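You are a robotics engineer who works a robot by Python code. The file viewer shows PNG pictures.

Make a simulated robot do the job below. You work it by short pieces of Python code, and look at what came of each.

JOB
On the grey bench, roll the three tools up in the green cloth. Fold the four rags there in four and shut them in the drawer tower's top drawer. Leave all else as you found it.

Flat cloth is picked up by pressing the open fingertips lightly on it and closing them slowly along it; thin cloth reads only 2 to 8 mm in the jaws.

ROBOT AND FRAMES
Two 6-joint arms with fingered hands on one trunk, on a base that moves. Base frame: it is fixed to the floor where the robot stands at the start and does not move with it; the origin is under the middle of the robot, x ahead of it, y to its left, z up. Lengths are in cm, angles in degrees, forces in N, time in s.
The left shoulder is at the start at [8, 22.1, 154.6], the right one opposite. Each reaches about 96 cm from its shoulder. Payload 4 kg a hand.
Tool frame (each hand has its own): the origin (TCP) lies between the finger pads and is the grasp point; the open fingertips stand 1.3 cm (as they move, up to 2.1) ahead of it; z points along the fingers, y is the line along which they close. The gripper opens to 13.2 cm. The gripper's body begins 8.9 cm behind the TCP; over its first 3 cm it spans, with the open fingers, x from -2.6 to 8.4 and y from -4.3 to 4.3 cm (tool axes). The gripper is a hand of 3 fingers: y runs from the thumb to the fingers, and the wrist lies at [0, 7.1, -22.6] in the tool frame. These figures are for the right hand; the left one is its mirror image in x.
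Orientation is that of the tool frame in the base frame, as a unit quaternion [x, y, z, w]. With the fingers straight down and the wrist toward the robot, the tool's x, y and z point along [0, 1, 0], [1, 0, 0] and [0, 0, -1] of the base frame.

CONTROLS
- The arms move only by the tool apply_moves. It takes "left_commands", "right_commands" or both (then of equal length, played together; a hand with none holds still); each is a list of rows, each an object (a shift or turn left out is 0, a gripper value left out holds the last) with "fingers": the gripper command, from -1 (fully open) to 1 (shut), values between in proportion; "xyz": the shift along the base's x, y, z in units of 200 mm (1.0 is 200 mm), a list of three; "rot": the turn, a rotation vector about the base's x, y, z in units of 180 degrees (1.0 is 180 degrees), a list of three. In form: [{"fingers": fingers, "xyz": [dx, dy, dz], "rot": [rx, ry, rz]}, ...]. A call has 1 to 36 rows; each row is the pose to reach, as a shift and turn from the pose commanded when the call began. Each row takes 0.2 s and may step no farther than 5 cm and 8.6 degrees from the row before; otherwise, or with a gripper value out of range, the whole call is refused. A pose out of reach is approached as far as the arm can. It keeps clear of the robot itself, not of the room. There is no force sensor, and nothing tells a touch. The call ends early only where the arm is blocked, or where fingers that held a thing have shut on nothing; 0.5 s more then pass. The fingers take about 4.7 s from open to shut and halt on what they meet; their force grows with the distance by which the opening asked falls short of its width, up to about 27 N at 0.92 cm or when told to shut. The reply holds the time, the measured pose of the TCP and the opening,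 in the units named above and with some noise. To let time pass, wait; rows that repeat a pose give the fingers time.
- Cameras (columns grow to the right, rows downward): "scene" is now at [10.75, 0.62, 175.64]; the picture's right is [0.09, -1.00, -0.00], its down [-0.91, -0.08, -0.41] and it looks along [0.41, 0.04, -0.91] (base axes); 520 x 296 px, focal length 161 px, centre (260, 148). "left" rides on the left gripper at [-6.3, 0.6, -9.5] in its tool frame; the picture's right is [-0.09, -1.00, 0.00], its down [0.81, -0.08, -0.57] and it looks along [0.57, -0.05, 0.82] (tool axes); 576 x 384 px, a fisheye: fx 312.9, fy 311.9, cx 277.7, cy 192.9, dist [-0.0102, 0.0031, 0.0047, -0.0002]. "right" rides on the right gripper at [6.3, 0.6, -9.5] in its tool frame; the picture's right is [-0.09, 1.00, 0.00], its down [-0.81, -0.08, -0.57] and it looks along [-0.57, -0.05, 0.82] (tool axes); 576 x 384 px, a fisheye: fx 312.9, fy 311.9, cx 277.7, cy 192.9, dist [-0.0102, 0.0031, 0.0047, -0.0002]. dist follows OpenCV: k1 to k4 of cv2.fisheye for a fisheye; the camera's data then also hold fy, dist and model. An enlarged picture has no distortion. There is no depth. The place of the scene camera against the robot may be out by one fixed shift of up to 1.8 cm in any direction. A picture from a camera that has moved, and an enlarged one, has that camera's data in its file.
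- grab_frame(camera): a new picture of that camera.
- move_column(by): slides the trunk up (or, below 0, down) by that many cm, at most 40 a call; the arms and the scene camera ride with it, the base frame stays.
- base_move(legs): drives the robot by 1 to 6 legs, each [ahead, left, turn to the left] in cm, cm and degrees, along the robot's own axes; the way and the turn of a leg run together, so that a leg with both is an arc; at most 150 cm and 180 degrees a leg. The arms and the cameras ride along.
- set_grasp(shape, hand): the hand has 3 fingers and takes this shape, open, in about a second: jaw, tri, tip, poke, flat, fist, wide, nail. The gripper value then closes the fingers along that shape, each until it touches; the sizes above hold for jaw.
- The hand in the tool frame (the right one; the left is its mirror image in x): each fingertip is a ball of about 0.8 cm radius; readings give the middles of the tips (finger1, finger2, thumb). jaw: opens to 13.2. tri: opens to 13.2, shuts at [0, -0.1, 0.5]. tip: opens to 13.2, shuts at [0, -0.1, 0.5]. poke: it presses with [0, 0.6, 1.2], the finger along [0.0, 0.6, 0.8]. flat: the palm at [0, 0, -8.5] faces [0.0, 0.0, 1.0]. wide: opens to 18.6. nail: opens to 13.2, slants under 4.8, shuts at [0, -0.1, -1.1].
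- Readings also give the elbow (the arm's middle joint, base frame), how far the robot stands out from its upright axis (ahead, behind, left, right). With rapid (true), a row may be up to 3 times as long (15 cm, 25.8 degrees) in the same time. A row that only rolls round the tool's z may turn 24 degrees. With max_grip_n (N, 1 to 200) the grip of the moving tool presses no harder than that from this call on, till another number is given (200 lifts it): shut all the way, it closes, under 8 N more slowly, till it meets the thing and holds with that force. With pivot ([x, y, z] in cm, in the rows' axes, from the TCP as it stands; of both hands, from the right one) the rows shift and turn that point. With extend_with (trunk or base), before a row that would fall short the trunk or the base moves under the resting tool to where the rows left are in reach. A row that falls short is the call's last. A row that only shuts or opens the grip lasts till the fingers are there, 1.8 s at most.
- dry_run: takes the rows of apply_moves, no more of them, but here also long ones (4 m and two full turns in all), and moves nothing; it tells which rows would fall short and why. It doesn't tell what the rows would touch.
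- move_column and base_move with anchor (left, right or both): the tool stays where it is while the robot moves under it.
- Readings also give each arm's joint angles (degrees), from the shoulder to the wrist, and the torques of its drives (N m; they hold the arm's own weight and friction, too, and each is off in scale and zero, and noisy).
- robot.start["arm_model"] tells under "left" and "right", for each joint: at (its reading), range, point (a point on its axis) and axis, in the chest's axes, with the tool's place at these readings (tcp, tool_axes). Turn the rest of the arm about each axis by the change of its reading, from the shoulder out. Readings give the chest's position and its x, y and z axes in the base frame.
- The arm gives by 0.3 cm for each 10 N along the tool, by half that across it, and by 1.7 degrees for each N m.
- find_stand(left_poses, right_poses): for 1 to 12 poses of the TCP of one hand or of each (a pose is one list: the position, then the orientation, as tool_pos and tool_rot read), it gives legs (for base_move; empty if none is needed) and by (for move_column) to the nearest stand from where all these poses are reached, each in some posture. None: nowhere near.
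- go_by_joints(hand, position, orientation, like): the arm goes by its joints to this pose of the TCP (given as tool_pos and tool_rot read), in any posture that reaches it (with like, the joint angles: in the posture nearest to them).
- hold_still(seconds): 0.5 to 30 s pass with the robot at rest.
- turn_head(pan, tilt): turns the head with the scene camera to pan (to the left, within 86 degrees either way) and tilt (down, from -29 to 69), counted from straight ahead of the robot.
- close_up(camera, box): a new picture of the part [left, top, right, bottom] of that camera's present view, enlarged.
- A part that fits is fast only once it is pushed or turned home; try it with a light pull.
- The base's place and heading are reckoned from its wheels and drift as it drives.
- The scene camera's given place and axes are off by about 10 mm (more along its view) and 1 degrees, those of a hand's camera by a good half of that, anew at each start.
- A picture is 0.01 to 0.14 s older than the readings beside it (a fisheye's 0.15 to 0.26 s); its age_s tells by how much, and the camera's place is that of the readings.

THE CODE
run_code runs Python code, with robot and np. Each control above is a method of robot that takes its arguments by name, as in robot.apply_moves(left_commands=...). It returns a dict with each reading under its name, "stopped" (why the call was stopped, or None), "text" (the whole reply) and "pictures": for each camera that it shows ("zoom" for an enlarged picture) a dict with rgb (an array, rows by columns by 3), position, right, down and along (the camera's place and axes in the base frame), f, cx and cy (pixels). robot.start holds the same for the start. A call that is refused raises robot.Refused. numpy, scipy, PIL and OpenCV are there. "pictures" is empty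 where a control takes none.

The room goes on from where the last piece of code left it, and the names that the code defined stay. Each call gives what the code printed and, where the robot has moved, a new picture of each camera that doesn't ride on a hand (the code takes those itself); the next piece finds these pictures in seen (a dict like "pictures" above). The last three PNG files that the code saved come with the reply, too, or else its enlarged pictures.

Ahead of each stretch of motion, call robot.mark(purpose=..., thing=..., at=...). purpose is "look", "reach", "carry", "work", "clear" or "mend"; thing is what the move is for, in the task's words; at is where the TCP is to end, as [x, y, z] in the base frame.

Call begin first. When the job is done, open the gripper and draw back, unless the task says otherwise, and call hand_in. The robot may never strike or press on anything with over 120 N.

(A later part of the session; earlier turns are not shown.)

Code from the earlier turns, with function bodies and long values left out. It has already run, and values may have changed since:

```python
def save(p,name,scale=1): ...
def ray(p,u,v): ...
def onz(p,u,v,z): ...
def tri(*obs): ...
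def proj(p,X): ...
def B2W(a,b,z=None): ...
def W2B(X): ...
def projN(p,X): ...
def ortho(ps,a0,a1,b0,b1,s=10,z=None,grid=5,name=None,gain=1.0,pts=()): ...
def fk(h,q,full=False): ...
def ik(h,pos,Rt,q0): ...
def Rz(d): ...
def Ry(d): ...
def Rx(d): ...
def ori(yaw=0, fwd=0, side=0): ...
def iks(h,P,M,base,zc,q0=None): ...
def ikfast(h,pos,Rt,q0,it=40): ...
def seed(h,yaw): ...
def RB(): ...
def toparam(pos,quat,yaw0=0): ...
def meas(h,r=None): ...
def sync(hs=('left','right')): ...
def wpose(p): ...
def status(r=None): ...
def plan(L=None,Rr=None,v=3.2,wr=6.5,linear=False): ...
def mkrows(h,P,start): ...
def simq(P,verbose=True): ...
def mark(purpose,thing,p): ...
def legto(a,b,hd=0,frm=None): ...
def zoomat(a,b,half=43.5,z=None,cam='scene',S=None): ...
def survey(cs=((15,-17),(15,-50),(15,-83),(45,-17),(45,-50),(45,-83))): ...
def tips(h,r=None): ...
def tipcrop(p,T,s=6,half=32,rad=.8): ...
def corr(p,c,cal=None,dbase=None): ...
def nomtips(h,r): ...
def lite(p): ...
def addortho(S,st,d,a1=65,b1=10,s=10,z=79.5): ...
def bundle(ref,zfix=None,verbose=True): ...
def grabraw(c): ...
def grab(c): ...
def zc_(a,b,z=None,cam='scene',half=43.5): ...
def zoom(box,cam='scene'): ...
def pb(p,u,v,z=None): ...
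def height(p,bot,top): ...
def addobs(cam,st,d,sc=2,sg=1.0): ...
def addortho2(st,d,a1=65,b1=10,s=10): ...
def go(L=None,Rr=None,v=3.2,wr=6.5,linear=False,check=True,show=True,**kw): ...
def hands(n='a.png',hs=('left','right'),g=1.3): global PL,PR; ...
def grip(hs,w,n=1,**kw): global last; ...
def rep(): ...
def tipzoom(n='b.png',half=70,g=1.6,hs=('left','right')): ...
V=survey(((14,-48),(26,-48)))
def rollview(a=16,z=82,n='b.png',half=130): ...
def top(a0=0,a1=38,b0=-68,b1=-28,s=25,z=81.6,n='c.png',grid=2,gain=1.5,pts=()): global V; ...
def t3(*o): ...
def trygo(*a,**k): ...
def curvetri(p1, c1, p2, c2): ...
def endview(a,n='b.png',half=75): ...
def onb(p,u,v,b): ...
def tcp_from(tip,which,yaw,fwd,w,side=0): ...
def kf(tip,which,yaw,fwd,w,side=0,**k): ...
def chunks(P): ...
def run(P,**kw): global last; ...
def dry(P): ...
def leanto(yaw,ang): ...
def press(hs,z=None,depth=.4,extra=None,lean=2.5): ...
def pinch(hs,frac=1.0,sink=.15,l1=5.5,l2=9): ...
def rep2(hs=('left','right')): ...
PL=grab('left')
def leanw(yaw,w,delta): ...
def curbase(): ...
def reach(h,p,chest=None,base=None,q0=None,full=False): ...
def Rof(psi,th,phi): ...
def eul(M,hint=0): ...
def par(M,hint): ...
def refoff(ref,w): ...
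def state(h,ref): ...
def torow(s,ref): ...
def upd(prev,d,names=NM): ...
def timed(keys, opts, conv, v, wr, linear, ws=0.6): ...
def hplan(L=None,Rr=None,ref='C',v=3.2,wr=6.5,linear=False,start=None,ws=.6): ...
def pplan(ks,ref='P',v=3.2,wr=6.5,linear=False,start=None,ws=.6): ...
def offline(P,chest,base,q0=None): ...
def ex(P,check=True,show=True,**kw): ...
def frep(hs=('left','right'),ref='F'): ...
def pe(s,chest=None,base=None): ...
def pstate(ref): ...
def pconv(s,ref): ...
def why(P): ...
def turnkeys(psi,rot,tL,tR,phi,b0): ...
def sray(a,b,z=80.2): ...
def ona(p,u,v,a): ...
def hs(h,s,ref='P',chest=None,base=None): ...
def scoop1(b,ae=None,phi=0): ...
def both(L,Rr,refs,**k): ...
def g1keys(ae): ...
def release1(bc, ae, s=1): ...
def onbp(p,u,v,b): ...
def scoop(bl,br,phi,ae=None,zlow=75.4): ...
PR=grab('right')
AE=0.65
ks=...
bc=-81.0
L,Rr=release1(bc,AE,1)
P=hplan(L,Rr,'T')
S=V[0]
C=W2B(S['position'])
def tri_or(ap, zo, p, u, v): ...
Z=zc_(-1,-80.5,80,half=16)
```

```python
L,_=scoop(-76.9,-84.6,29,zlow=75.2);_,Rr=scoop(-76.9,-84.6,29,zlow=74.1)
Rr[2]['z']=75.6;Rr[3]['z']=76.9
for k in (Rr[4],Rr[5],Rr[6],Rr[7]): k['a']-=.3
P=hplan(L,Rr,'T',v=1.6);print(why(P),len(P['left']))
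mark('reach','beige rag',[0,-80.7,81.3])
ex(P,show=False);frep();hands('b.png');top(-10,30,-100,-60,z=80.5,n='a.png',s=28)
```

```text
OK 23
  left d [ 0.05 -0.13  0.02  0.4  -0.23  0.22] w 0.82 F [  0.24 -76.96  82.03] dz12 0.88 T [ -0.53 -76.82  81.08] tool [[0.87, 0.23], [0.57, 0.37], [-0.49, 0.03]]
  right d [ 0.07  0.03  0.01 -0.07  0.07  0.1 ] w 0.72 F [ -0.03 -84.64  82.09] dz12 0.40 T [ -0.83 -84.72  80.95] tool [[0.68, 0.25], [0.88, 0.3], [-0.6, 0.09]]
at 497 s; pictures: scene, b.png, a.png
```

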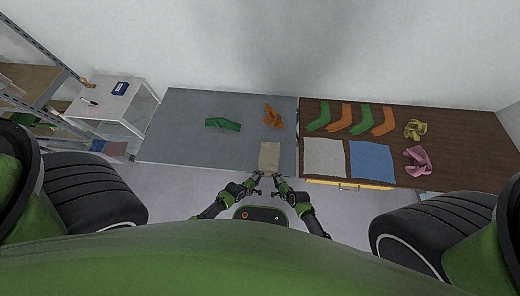

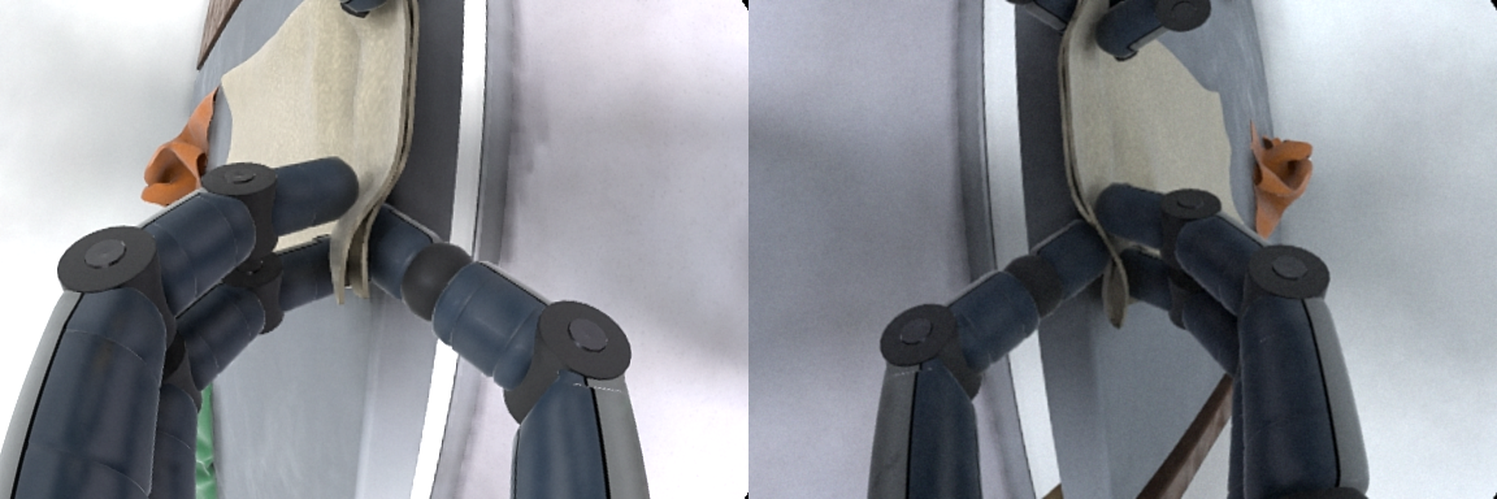

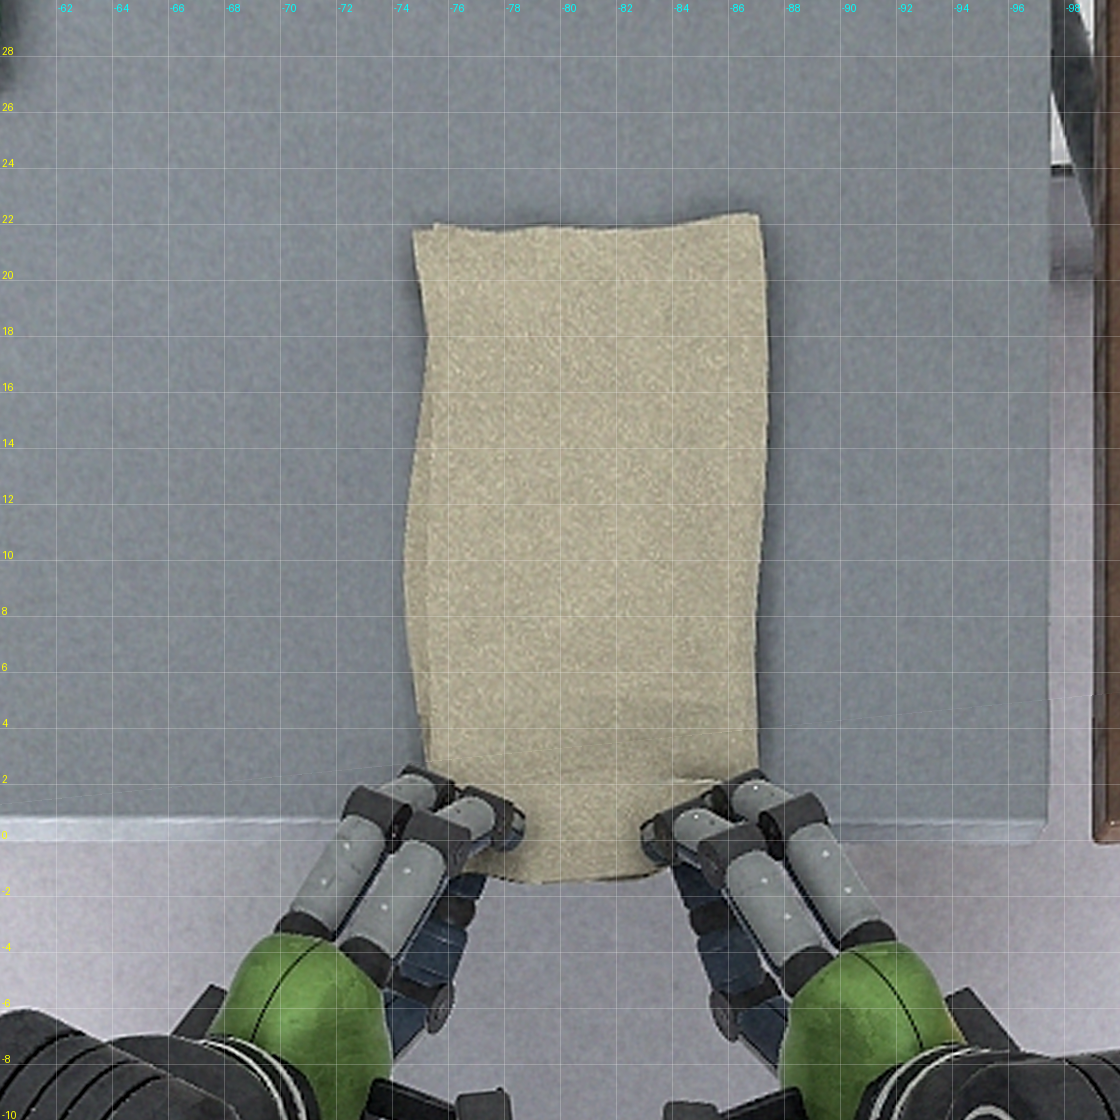

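```python
print(pstate('P'))
ks=[dict(a=AE-3.5,z=83.2,th=56,rot=0,v=1.4),dict(a=AE-9.0,z=89.2,th=46,v=1.8),dict(a=AE-5.1,z=90.8,th=39,v=1.8),dict(a=AE+.3,z=89.2,th=28,v=1.8)]
P=pplan(ks);print(why(P))
mark('work','beige rag',[AE+.3,-80.7,89.2])
ex(P,show=False);frep();hands('b.png');top(-12,24,-98,-64,z=80.5,n='a.png',s=30)
```

```text
[ -0.19 -80.75  81.32   0.    62.    29.     0.     7.66  -2.25   0.
   0.  ]
OK
  left d [ 0.16 -0.21  0.03  0.06  0.07  0.25] w 0.8 F [  1.69 -77.04  89.68] dz12 1.27 T [  0.51 -76.9   89.31] tool [[0.87, 0.23], [0.57, 0.37], [-0.49, 0.03]]
  right d [ 0.17 -0.03 -0.04 -0.02  0.12 -0.  ] w 0.72 F [  1.67 -84.7   89.64] dz12 1.03 T [  0.47 -84.7   89.21] tool [[0.68, 0.25], [0.73, 0.28], [-0.55, 0.1]]
at 500 s; pictures: scene, b.png, a.png
```

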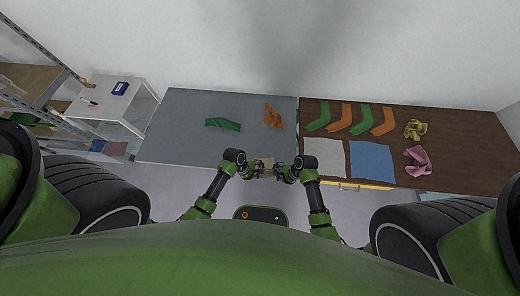

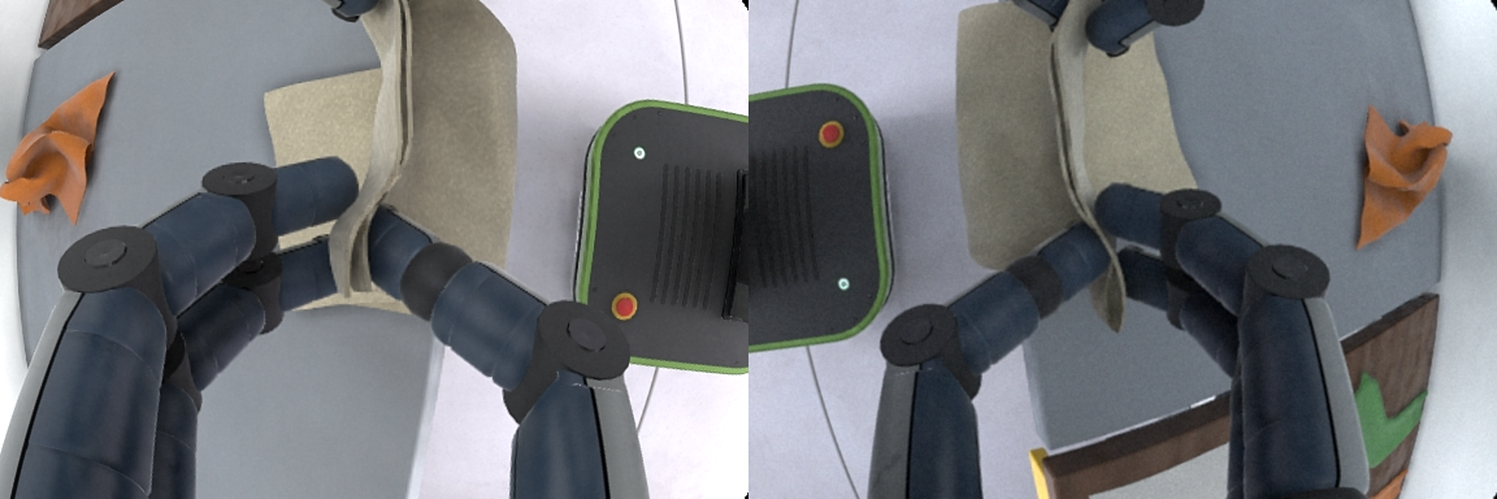

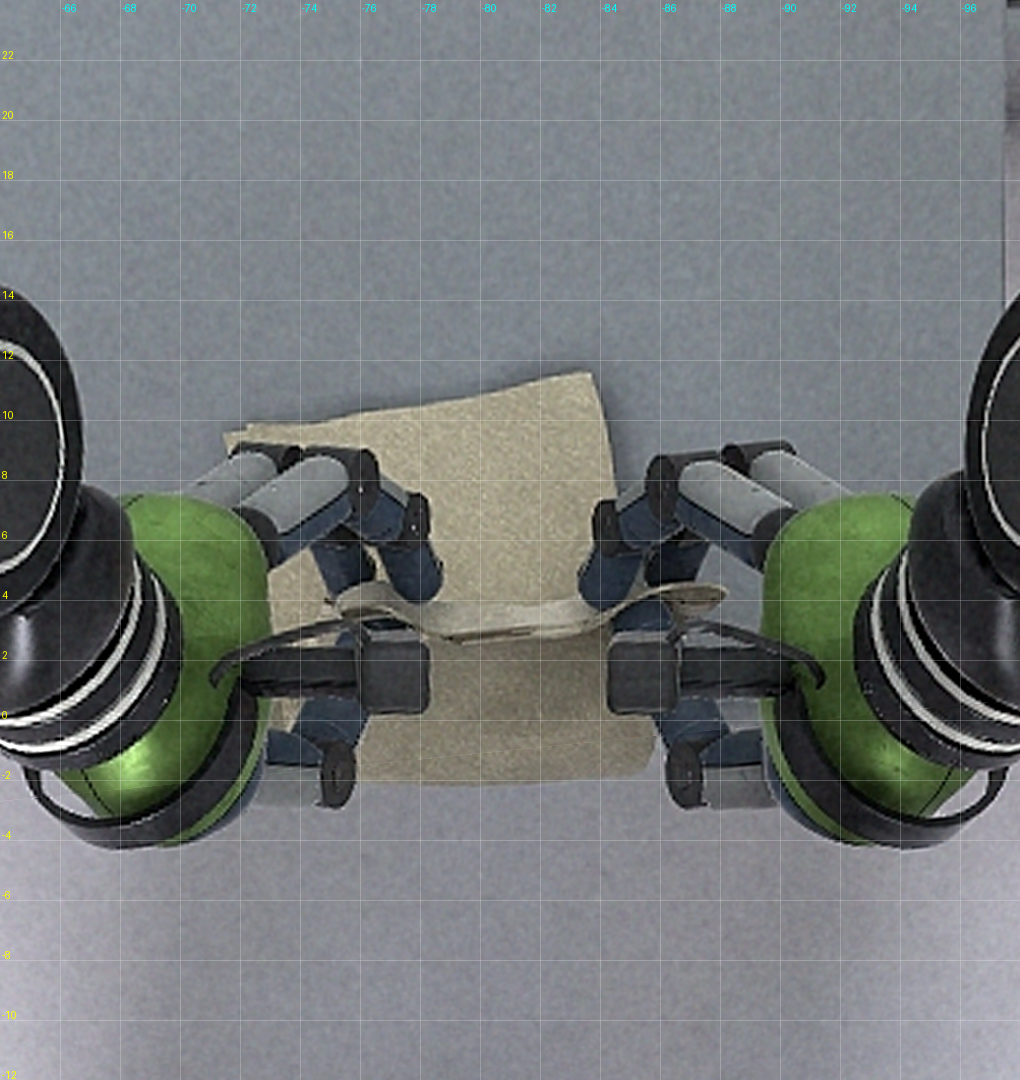

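```python
ks=[dict(a=4.6,b=-79.2,z=86.4,th=16,psi=5,v=1.6),dict(a=7.9,b=-78.0,z=82.7,th=5,psi=9,v=1.2)]
P=pplan(ks);print(why(P));simq(P)
mark('work','beige rag',[7.9,-78,82.7])
ex(P,show=False);frep();hands('b.png');top(-12,24,-98,-64,z=80.9,n='a.png',s=30)
```

```text
OK
left rows 9 ik err 0.00 min [ -18.  -14.   72.   27. -105.    5.] max [ -9.   5. 102.  33. -98.   7.] end [  -9.    5.   72.   33. -105.    6.]
right rows 9 ik err 0.00 min [ -11.  -14.   60.   25. -111.   -8.] max [ -11.   14.  102.   26. -102.   -4.] end [ -11.   14.   60.   25. -110.   -8.]
  left d [ 0.04 -0.14  0.1   0.19  0.11  0.2 ] w 0.78 F [  8.02 -74.16  82.98] dz12 1.30 T [  6.79 -74.21  83.11] tool [[0.87, 0.23], [0.57, 0.37], [-0.49, 0.03]]
  right d [ 0.01 -0.03 -0.07  0.03  0.28  0.16] w 0.72 F [  9.21 -81.8   82.85] dz12 1.18 T [  7.96 -82.14  82.99] tool [[0.68, 0.25], [0.73, 0.28], [-0.56, -0.03]]
at 504 s; pictures: scene, b.png, a.png
```

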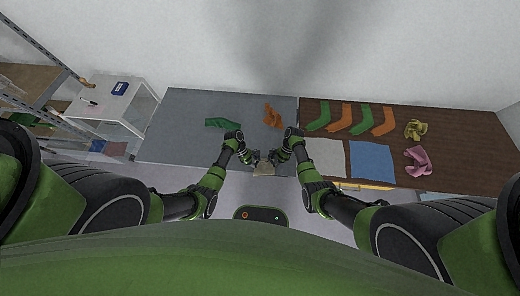

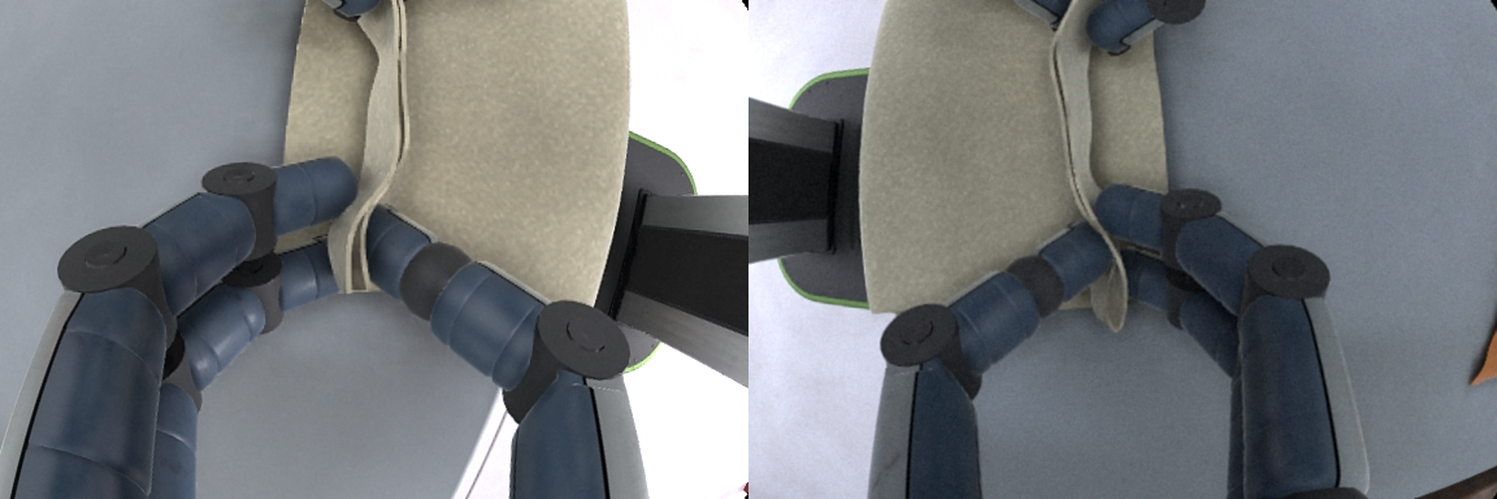

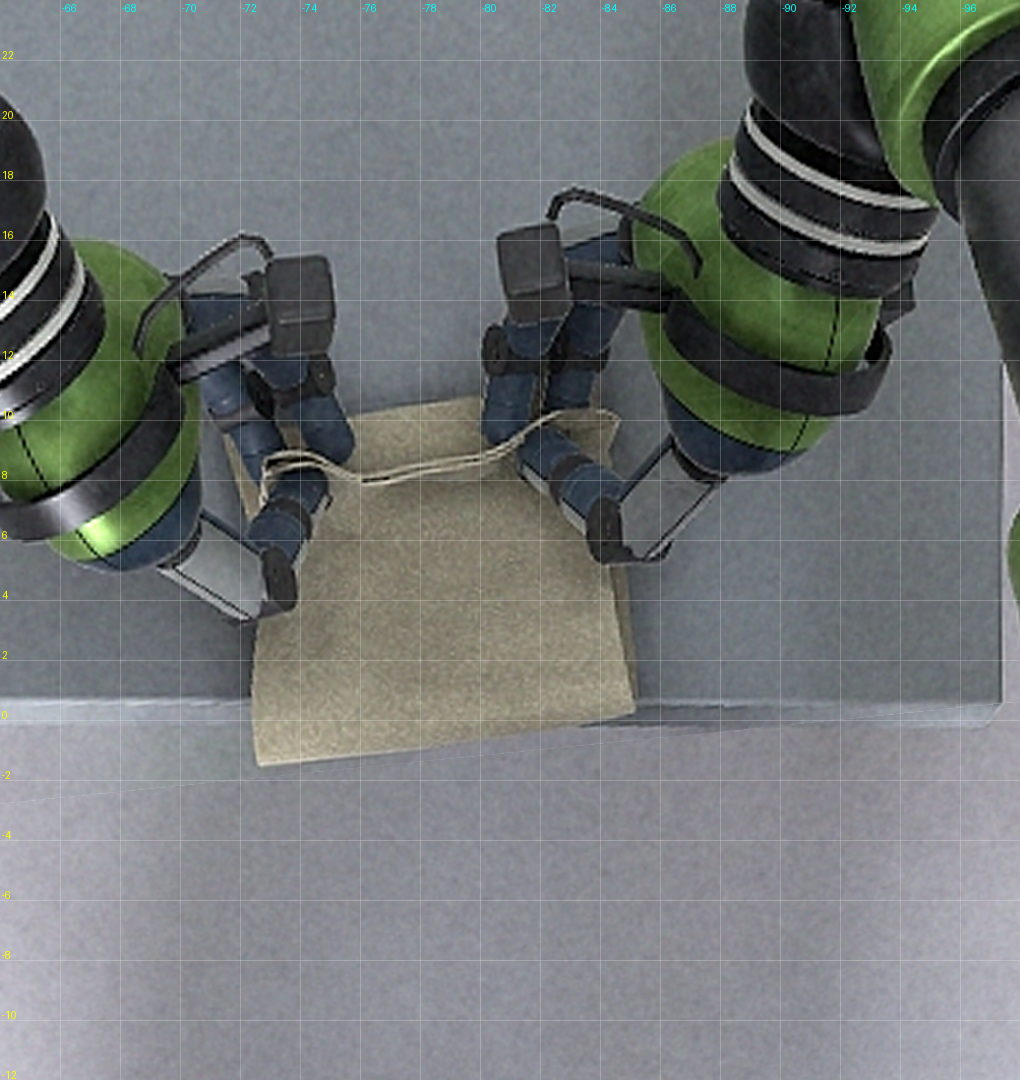

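```python
print(pstate('T'))
ks=[dict(w=3.0,z=82.6,n=5),dict(da=1.7,db=.27,z=82.55,th=14,w=3.2,v=.8),dict(da=.3,z=87,th=24,d=11,v=1.8)]
P=pplan(ks,'T');print(why(P))
mark('clear','beige rag',[11,-78,88])
ex(P,show=False);frep();hands('b.png');top(-12,24,-98,-64,z=80.9,n='a.png',s=30)
```

```text
[  7.01 -78.14  82.67   9.     5.    29.     0.     7.71  -0.     0.
   0.  ]
OK
  left d [ 0.04 -0.11  0.08  0.03  0.03 -0.14] w 3.12 F [ 12.65 -71.84  89.02] dz12 1.23 T [  8.17 -72.65  87.01] tool [[2.49, 0.42], [2.34, 0.51], [-2.56, 0.49]]
  right d [ 0.03 -0.12 -0.01  0.06  0.03 -0.21] w 3.12 F [ 14.28 -82.65  88.88] dz12 1.19 T [  9.93 -83.42  87.02] tool [[2.42, 0.49], [2.24, 0.53], [-2.46, 0.39]]
at 506 s; pictures: scene, b.png, a.png
```

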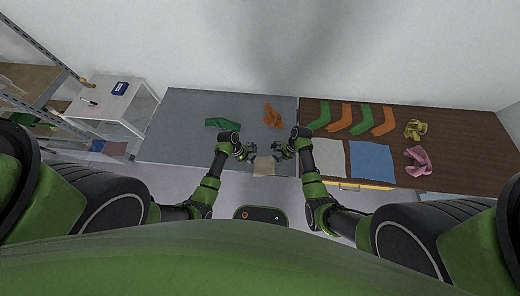

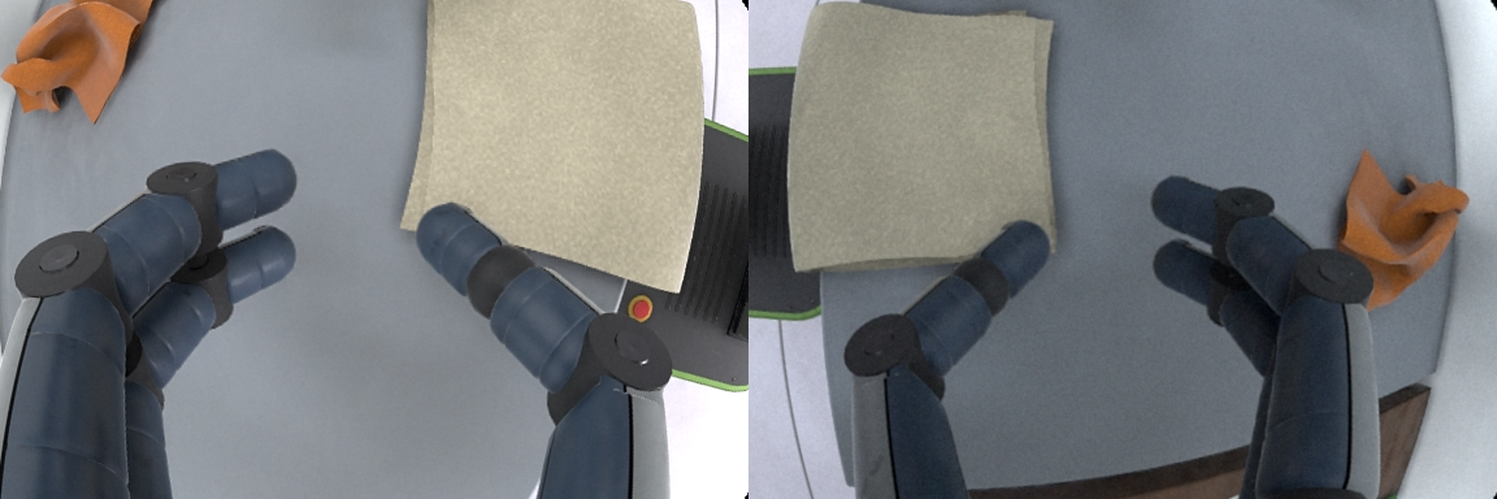

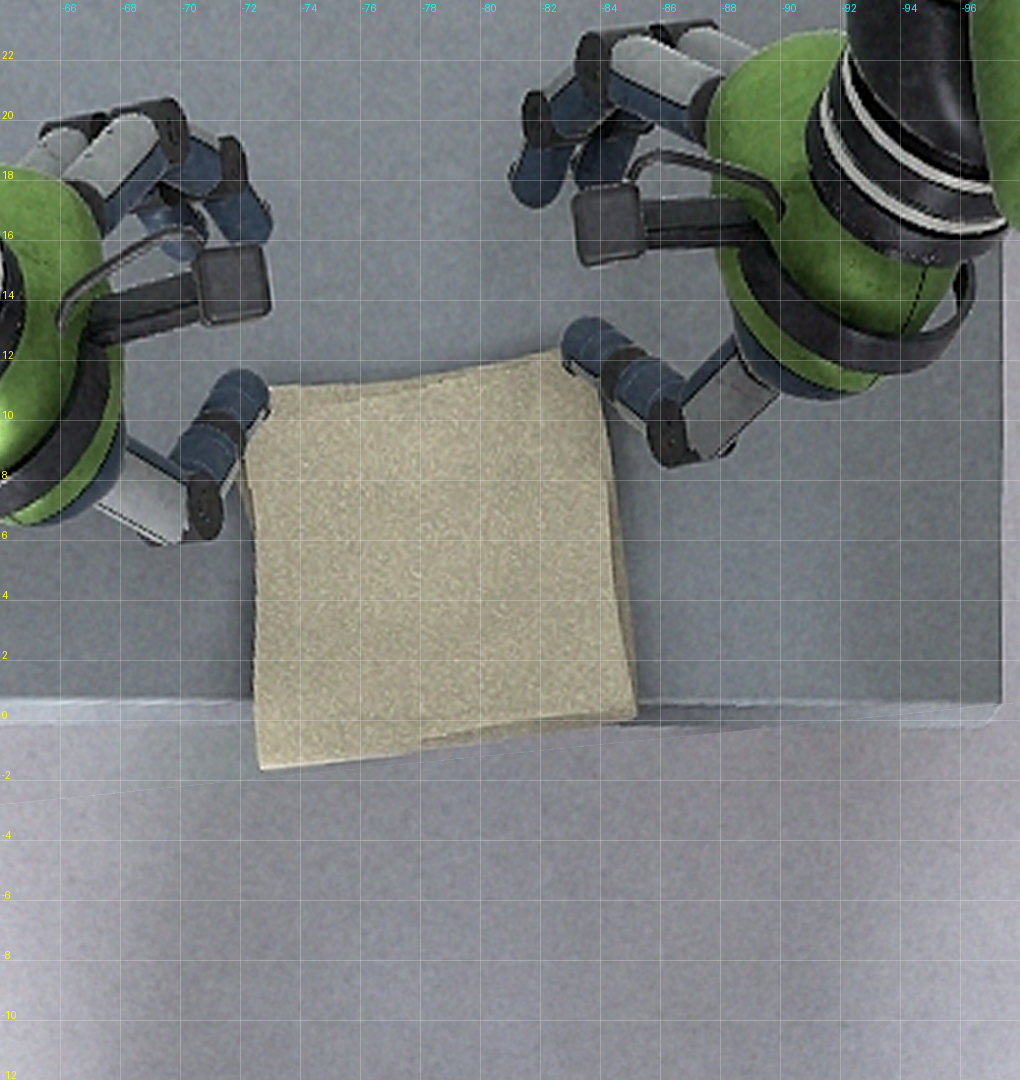

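```python
Rr=[dict(a=7.5,b=-81,z=91,psi=8,th=36,phi=14,w=6),dict(a=2.9,b=-78.6,z=88,th=50,phi=0,w=8),dict(a=3.3,b=-78.4,z=83,th=52,v=2.2),dict(z=80.85,v=.9),dict(a=AE+.8,b=-78.6,z=80.8,psi=5,th=60,w=5.5,v=.8)]
L=[dict(a=13,b=-63,z=94,psi=6,th=30,phi=-16,w=3.6),dict(a=13,b=-54,z=98,psi=0,th=35,phi=-3,w=4),dict(b=-52,z=99,phi=0),dict(a=13),dict(a=13)]
P=hplan(L,Rr,'F');print(why(P));simq(P)
print([tuple((r[:3]+ori(*r[3:6])@refoff('T',r[6])).round(1).tolist()) for r in P['right']])
mark('work','beige rag',[AE+.8,-78.6,81])
ex(P,show=False);frep(('right',));hands('b.png',('right',));top(-12,24,-98,-64,z=80.9,n='a.png',s=30)
```

```text
OK
left rows 20 ik err 0.02 min [  -7.  -10.   95.   -1. -111.   -9.] max [   8.   -5.  116.   25. -101.    3.] end [   8.   -9.  116.   -1. -111.   -9.]
right rows 20 ik err 0.02 min [ -61.  -19.   76.  -21. -104.   -9.] max [-11.   0. 105.  21. -53.  68.] end [-61. -13.  76. -21. -53.  68.]
[(8.0, -83.2, 87.5), (6.1, -82.9, 87.6), (4.4, -82.6, 87.5), (2.8, -82.3, 87.1), (1.3, -81.9, 86.6), (-0.3, -81.3, 85.5), (-1.9, -80.6, 83.9), (-3.0, -79.9, 82.1), (-3.4, -79.5, 80.6), (-3.1, -79.4, 79.0), (-2.8, -79.3, 77.0), (-2.7, -79.2, 75.4), (-2.7, -79.2, 74.4), (-2.7, -79.2, 73.6), (-2.7, -79.2, 73.3), (-2.7, -79.2, 73.3), (-2.6, -79.2, 73.5), (-2.4, -79.1, 73.7), (-2.3, -79.0, 74.1), (-2.2, -78.9, 74.6)]
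  right d [ 0.02 -0.12  0.01 -0.08  0.15 -0.19] w 5.76 F [  1.61 -78.76  81.11] dz12 -0.07 T [ -2.09 -78.99  74.7 ] tool [[3.85, 0.5], [3.89, 0.45], [-3.53, 0.45]]
at 511 s; pictures: scene, b.png, a.png
```

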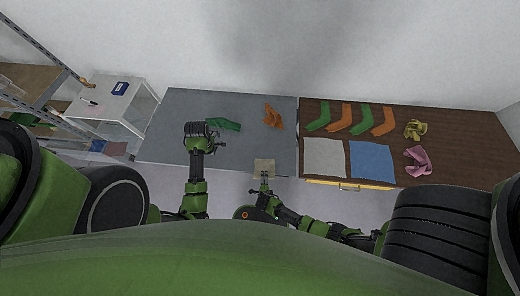

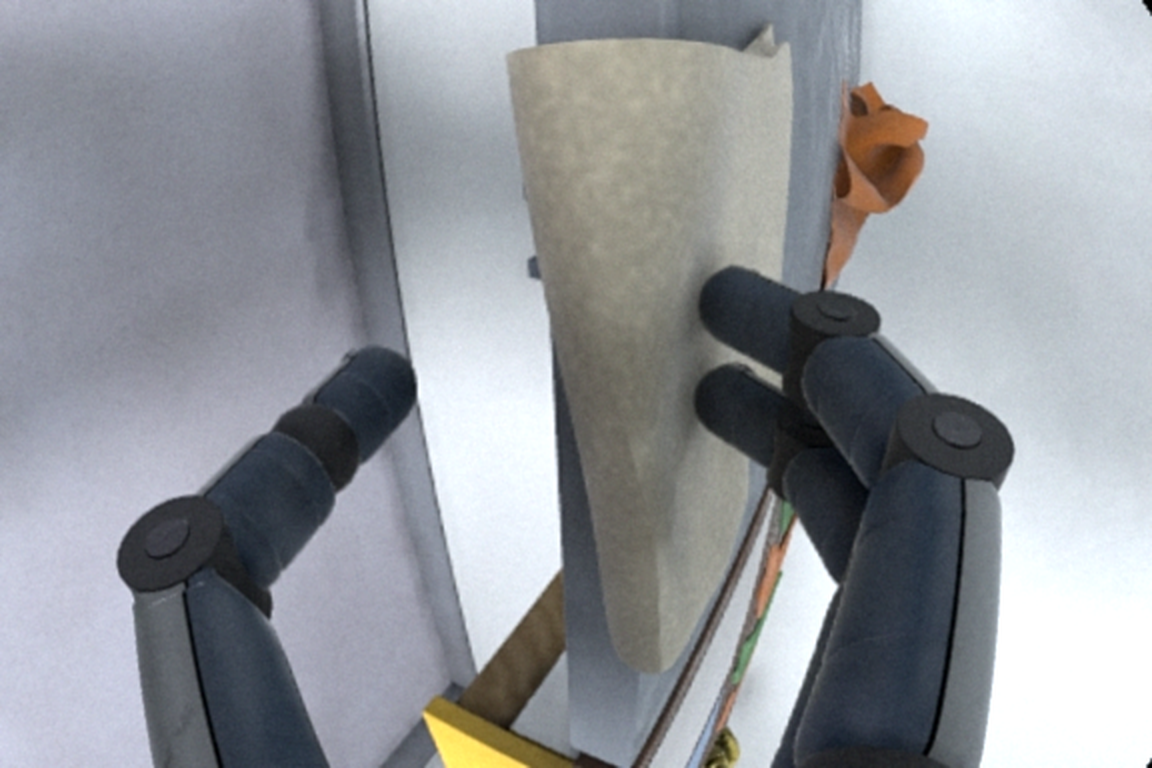

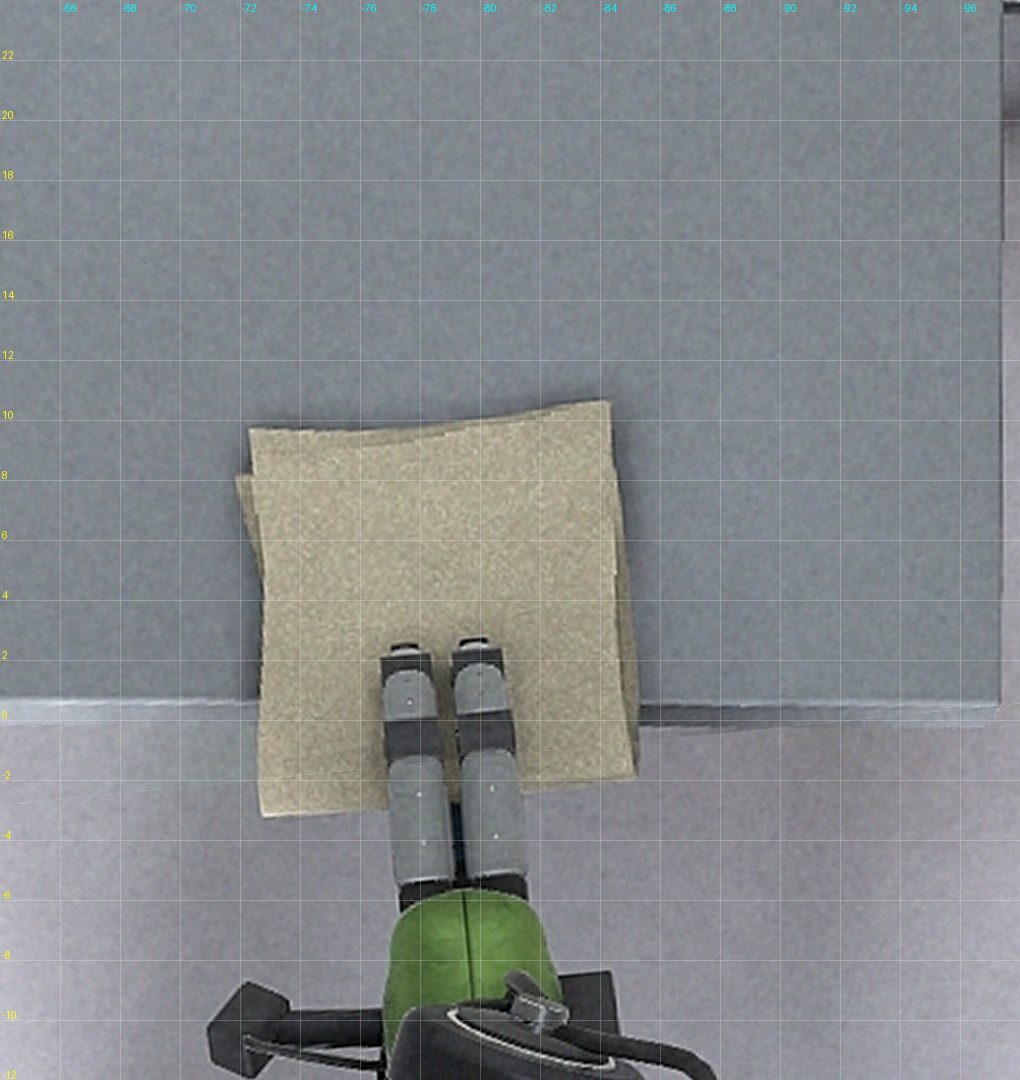

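```python
Rr=[dict(a=AE-2.2,b=-78.9,z=76.2,psi=5,w=5,th=61,v=1.5),dict(a=AE-1.5,b=-78.8,z=77.6,w=4.4,v=1.4),dict(a=AE-1.3,z=79.4,w=2.8,v=1.2),dict(z=80.1,w=1.7),dict(w=0,n=6)]
P=hplan(None,Rr,'T');print(why(P))
mark('reach','beige rag',[0,-78.8,81])
ex(P,show=False);frep(('right',));hands('b.png',('right',))
```

```text
OK
  right d [ 0.06 -0.04  0.06 -0.2   0.12 -0.27] w 0.65 F [  0.27 -78.78  81.72] dz12 0.01 T [ -0.63 -78.87  80.46] tool [[0.89, 0.4], [0.87, 0.39], [-0.66, 0.21]]
at 514 s; pictures: scene, b.png
```

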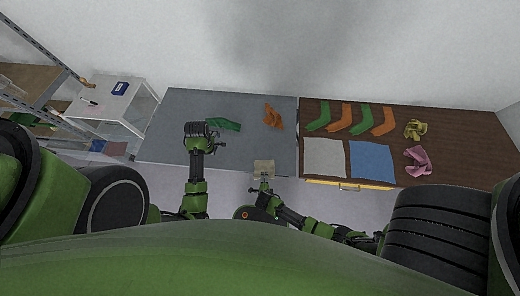

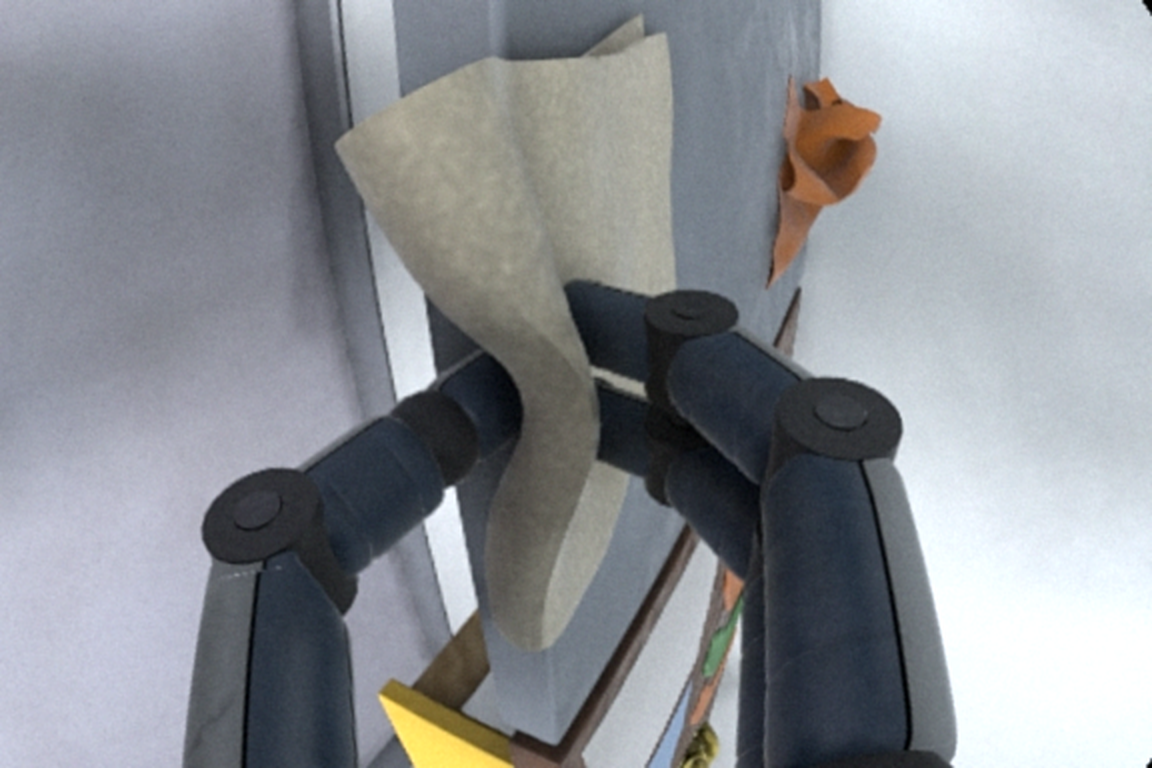

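```python
Z=robot.close_up(camera='scene',box=[0,40,173,180])['pictures']['zoom'];save(np.clip(Z['rgb']*1.3,0,255),'a.png',2.5)
S=grab('scene');print(W2B(S['position']))
# same camera as it stood at the drawer
S2=dict(S);S2['position']=np.array(S['position'])+(B2W(-34.37,33.5,0)-B2W(-35.87,-78.81,0))+np.array([0,0,-7])
for uv in [(226,166),(222,150),(196,70),(172,2)]:
    print(uv,[pb(S2,*uv,z).round(1).tolist() for z in (0,40,80,120)])
```

```text
[-26.28 -79.35 173.41]
(226, 166) [[27.9, 76.0, 0.0], [15.3, 65.7, 40.0], [2.6, 55.3, 80.0], [-10.1, 45.0, 120.0]]
(222, 150) [[46.3, 84.1, 0.0], [29.2, 71.8, 40.0], [12.1, 59.5, 80.0], [-5.0, 47.2, 120.0]]
(196, 70) [[170.5, 148.6, 0.0], [123.6, 120.8, 40.0], [76.6, 93.0, 80.0], [29.7, 65.2, 120.0]]
(172, 2) [[355.8, 248.5, 0.0], [264.3, 196.7, 40.0], [172.8, 144.9, 80.0], [81.4, 93.1, 120.0]]
at 514 s; pictures: a.png
```

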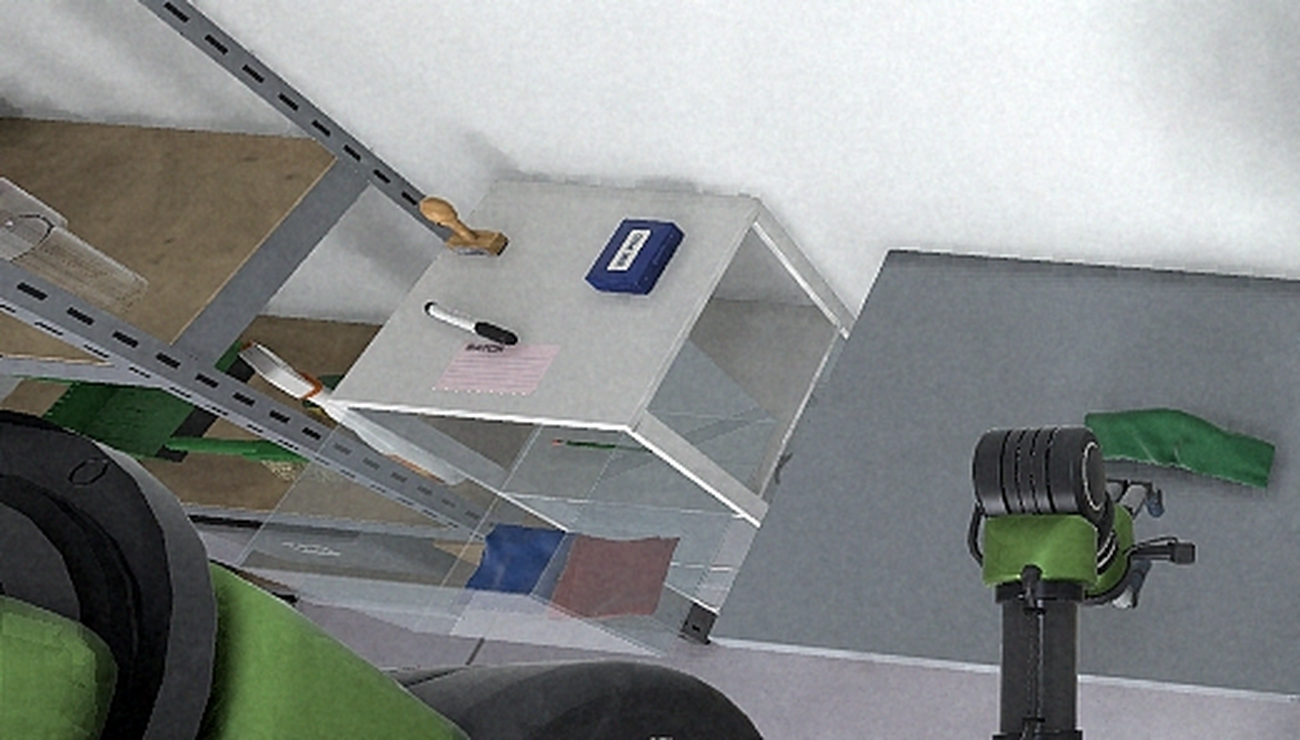

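```python
C1=W2B(S['position'])[:2];C2=W2B(S2['position'])[:2]
for uv in [(30,305),(300,440)]:
    A=pb(Z,uv[0]/2.5,uv[1]/2.5,0)[:2]-C1
    for B in (np.array([27.9,76.0])-C2,np.array([46.3,84.1])-C2,np.array([170.5,148.6])-C2):
        t=np.linalg.solve(np.c_[A,-B],C2-C1);print((C1+t[0]*A).round(1),end=' ')
    print()
```

```text
[26.1 74.5] [23.9 68. ] [21.2 60.2] 
[25.7 74.2] [23.5 67.7] [20.9 60. ]
at 514 s; pictures: none, as the robot has not moved
```

```python
Rr=[dict(a=0.4,z=84,th=56,v=1.5),dict(a=4.5,b=-80,z=91.5,psi=-15,th=44,v=2.4),dict(a=8.5,b=-84.5,z=99,psi=-55,th=36),dict(a=9.6,b=-89,z=103.5,psi=-90,th=27,phi=6)]
L=[dict(da=-.5),dict(da=-2),dict(da=-2,dz=-1,th=38),dict(a=7,b=-53,z=96,th=39)]
P=hplan(L,Rr,'P');print(why(P));simq(P)
mark('carry','beige rag',[11.5,24,103.5])
ex(P,show=False);frep(('right',));hands('b.png',('right',))
```

```text
OK
left rows 20 ik err 0.01 min [   8.  -19.  116.   -1. -111.  -10.] max [  10.   -9.  121.   -0. -103.   -8.] end [   8.  -18.  119.   -0. -103.   -8.]
right rows 20 ik err 0.00 min [ -61.  -17.   86.  -19. -109.   55.] max [-24.   5. 113.  11. -59. 115.] end [ -24.    4.  113.   11. -107.  115.]
  right d [ 0.07 -0.05  0.01 -0.05 -0.15 -0.14] w 0.63 F [  9.66 -89.77 104.  ] dz12 0.13 T [  9.62 -88.36 103.42] tool [[0.89, 0.4], [0.84, 0.28], [-0.66, 0.21]]
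at 520 s; pictures: scene, b.png
```

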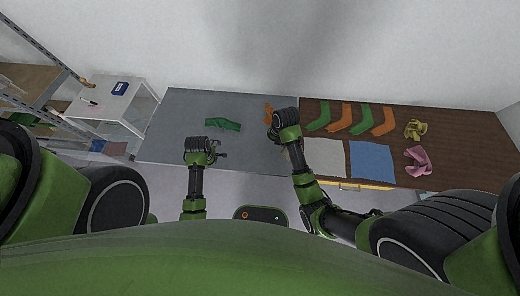

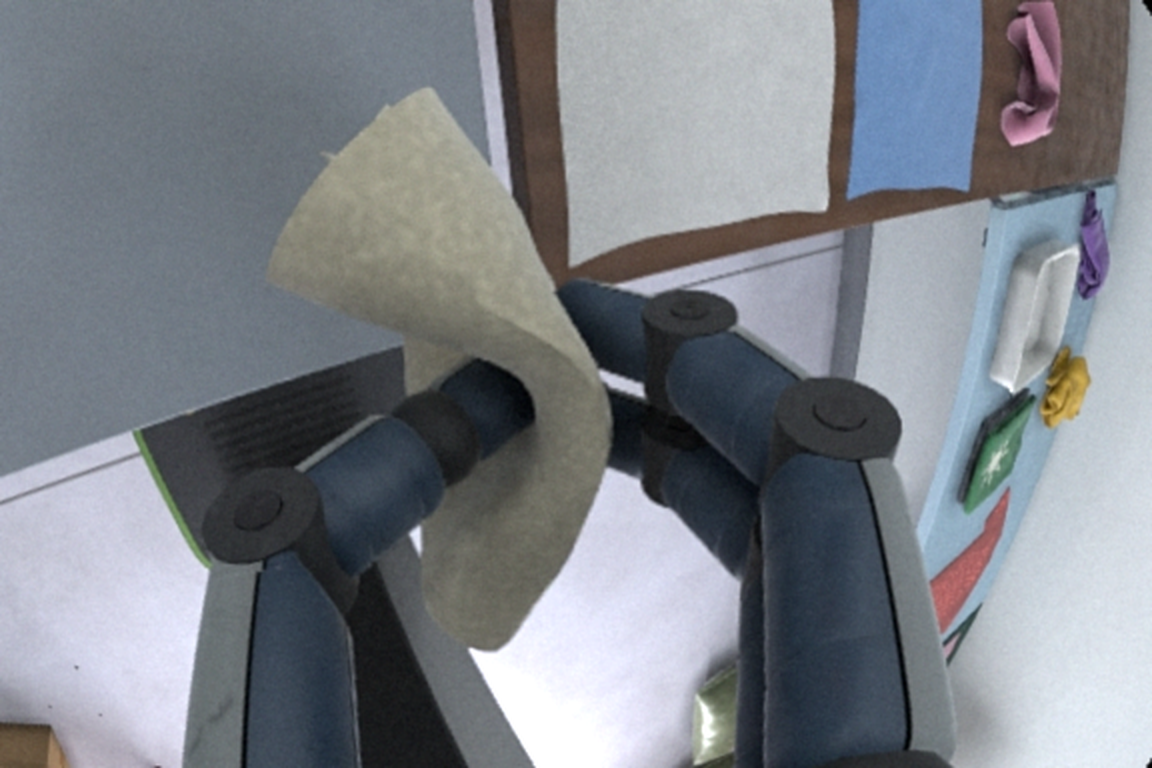

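```python
last=robot.base_move(legs=[legto(-34.2,35.5)]);sync();print(last['stopped'])
last=robot.move_column(by=-7);sync();status();frep(('right',))
top(-8,34,10,58,z=86.5,n='a.png',s=22);top(-2,26,14,54,z=67.5,n='c.png',s=28);hands('b.png')
```

```text
None
left at [ 4.21 61.91 89.55  3.28 38.88  1.85] cmd [ 4.21 61.91 89.55  3.28 38.88  1.85] w 3.84 q [8, -18, 120, 0, -103, -8]
right at [  8.52  26.29  96.98 -88.02   6.94 -27.02] cmd [  8.52  26.29  96.98 -88.02   6.94 -27.02] w 0.63 q [-24, 4, 114, 10, -107, 115]
t 527.9 base [-37.18  34.79] 2.3 chest z 145.04 stopped None
  right d [0. 0. 0. 0. 0. 0.] w 0.63 F [ 8.6  25.37 97.08] dz12 0.14 T [ 8.49 26.78 96.49] tool [[0.89, 0.4], [0.84, 0.28], [-0.66, 0.21]]
at 528 s; pictures: scene, a.png, c.png, b.png
```

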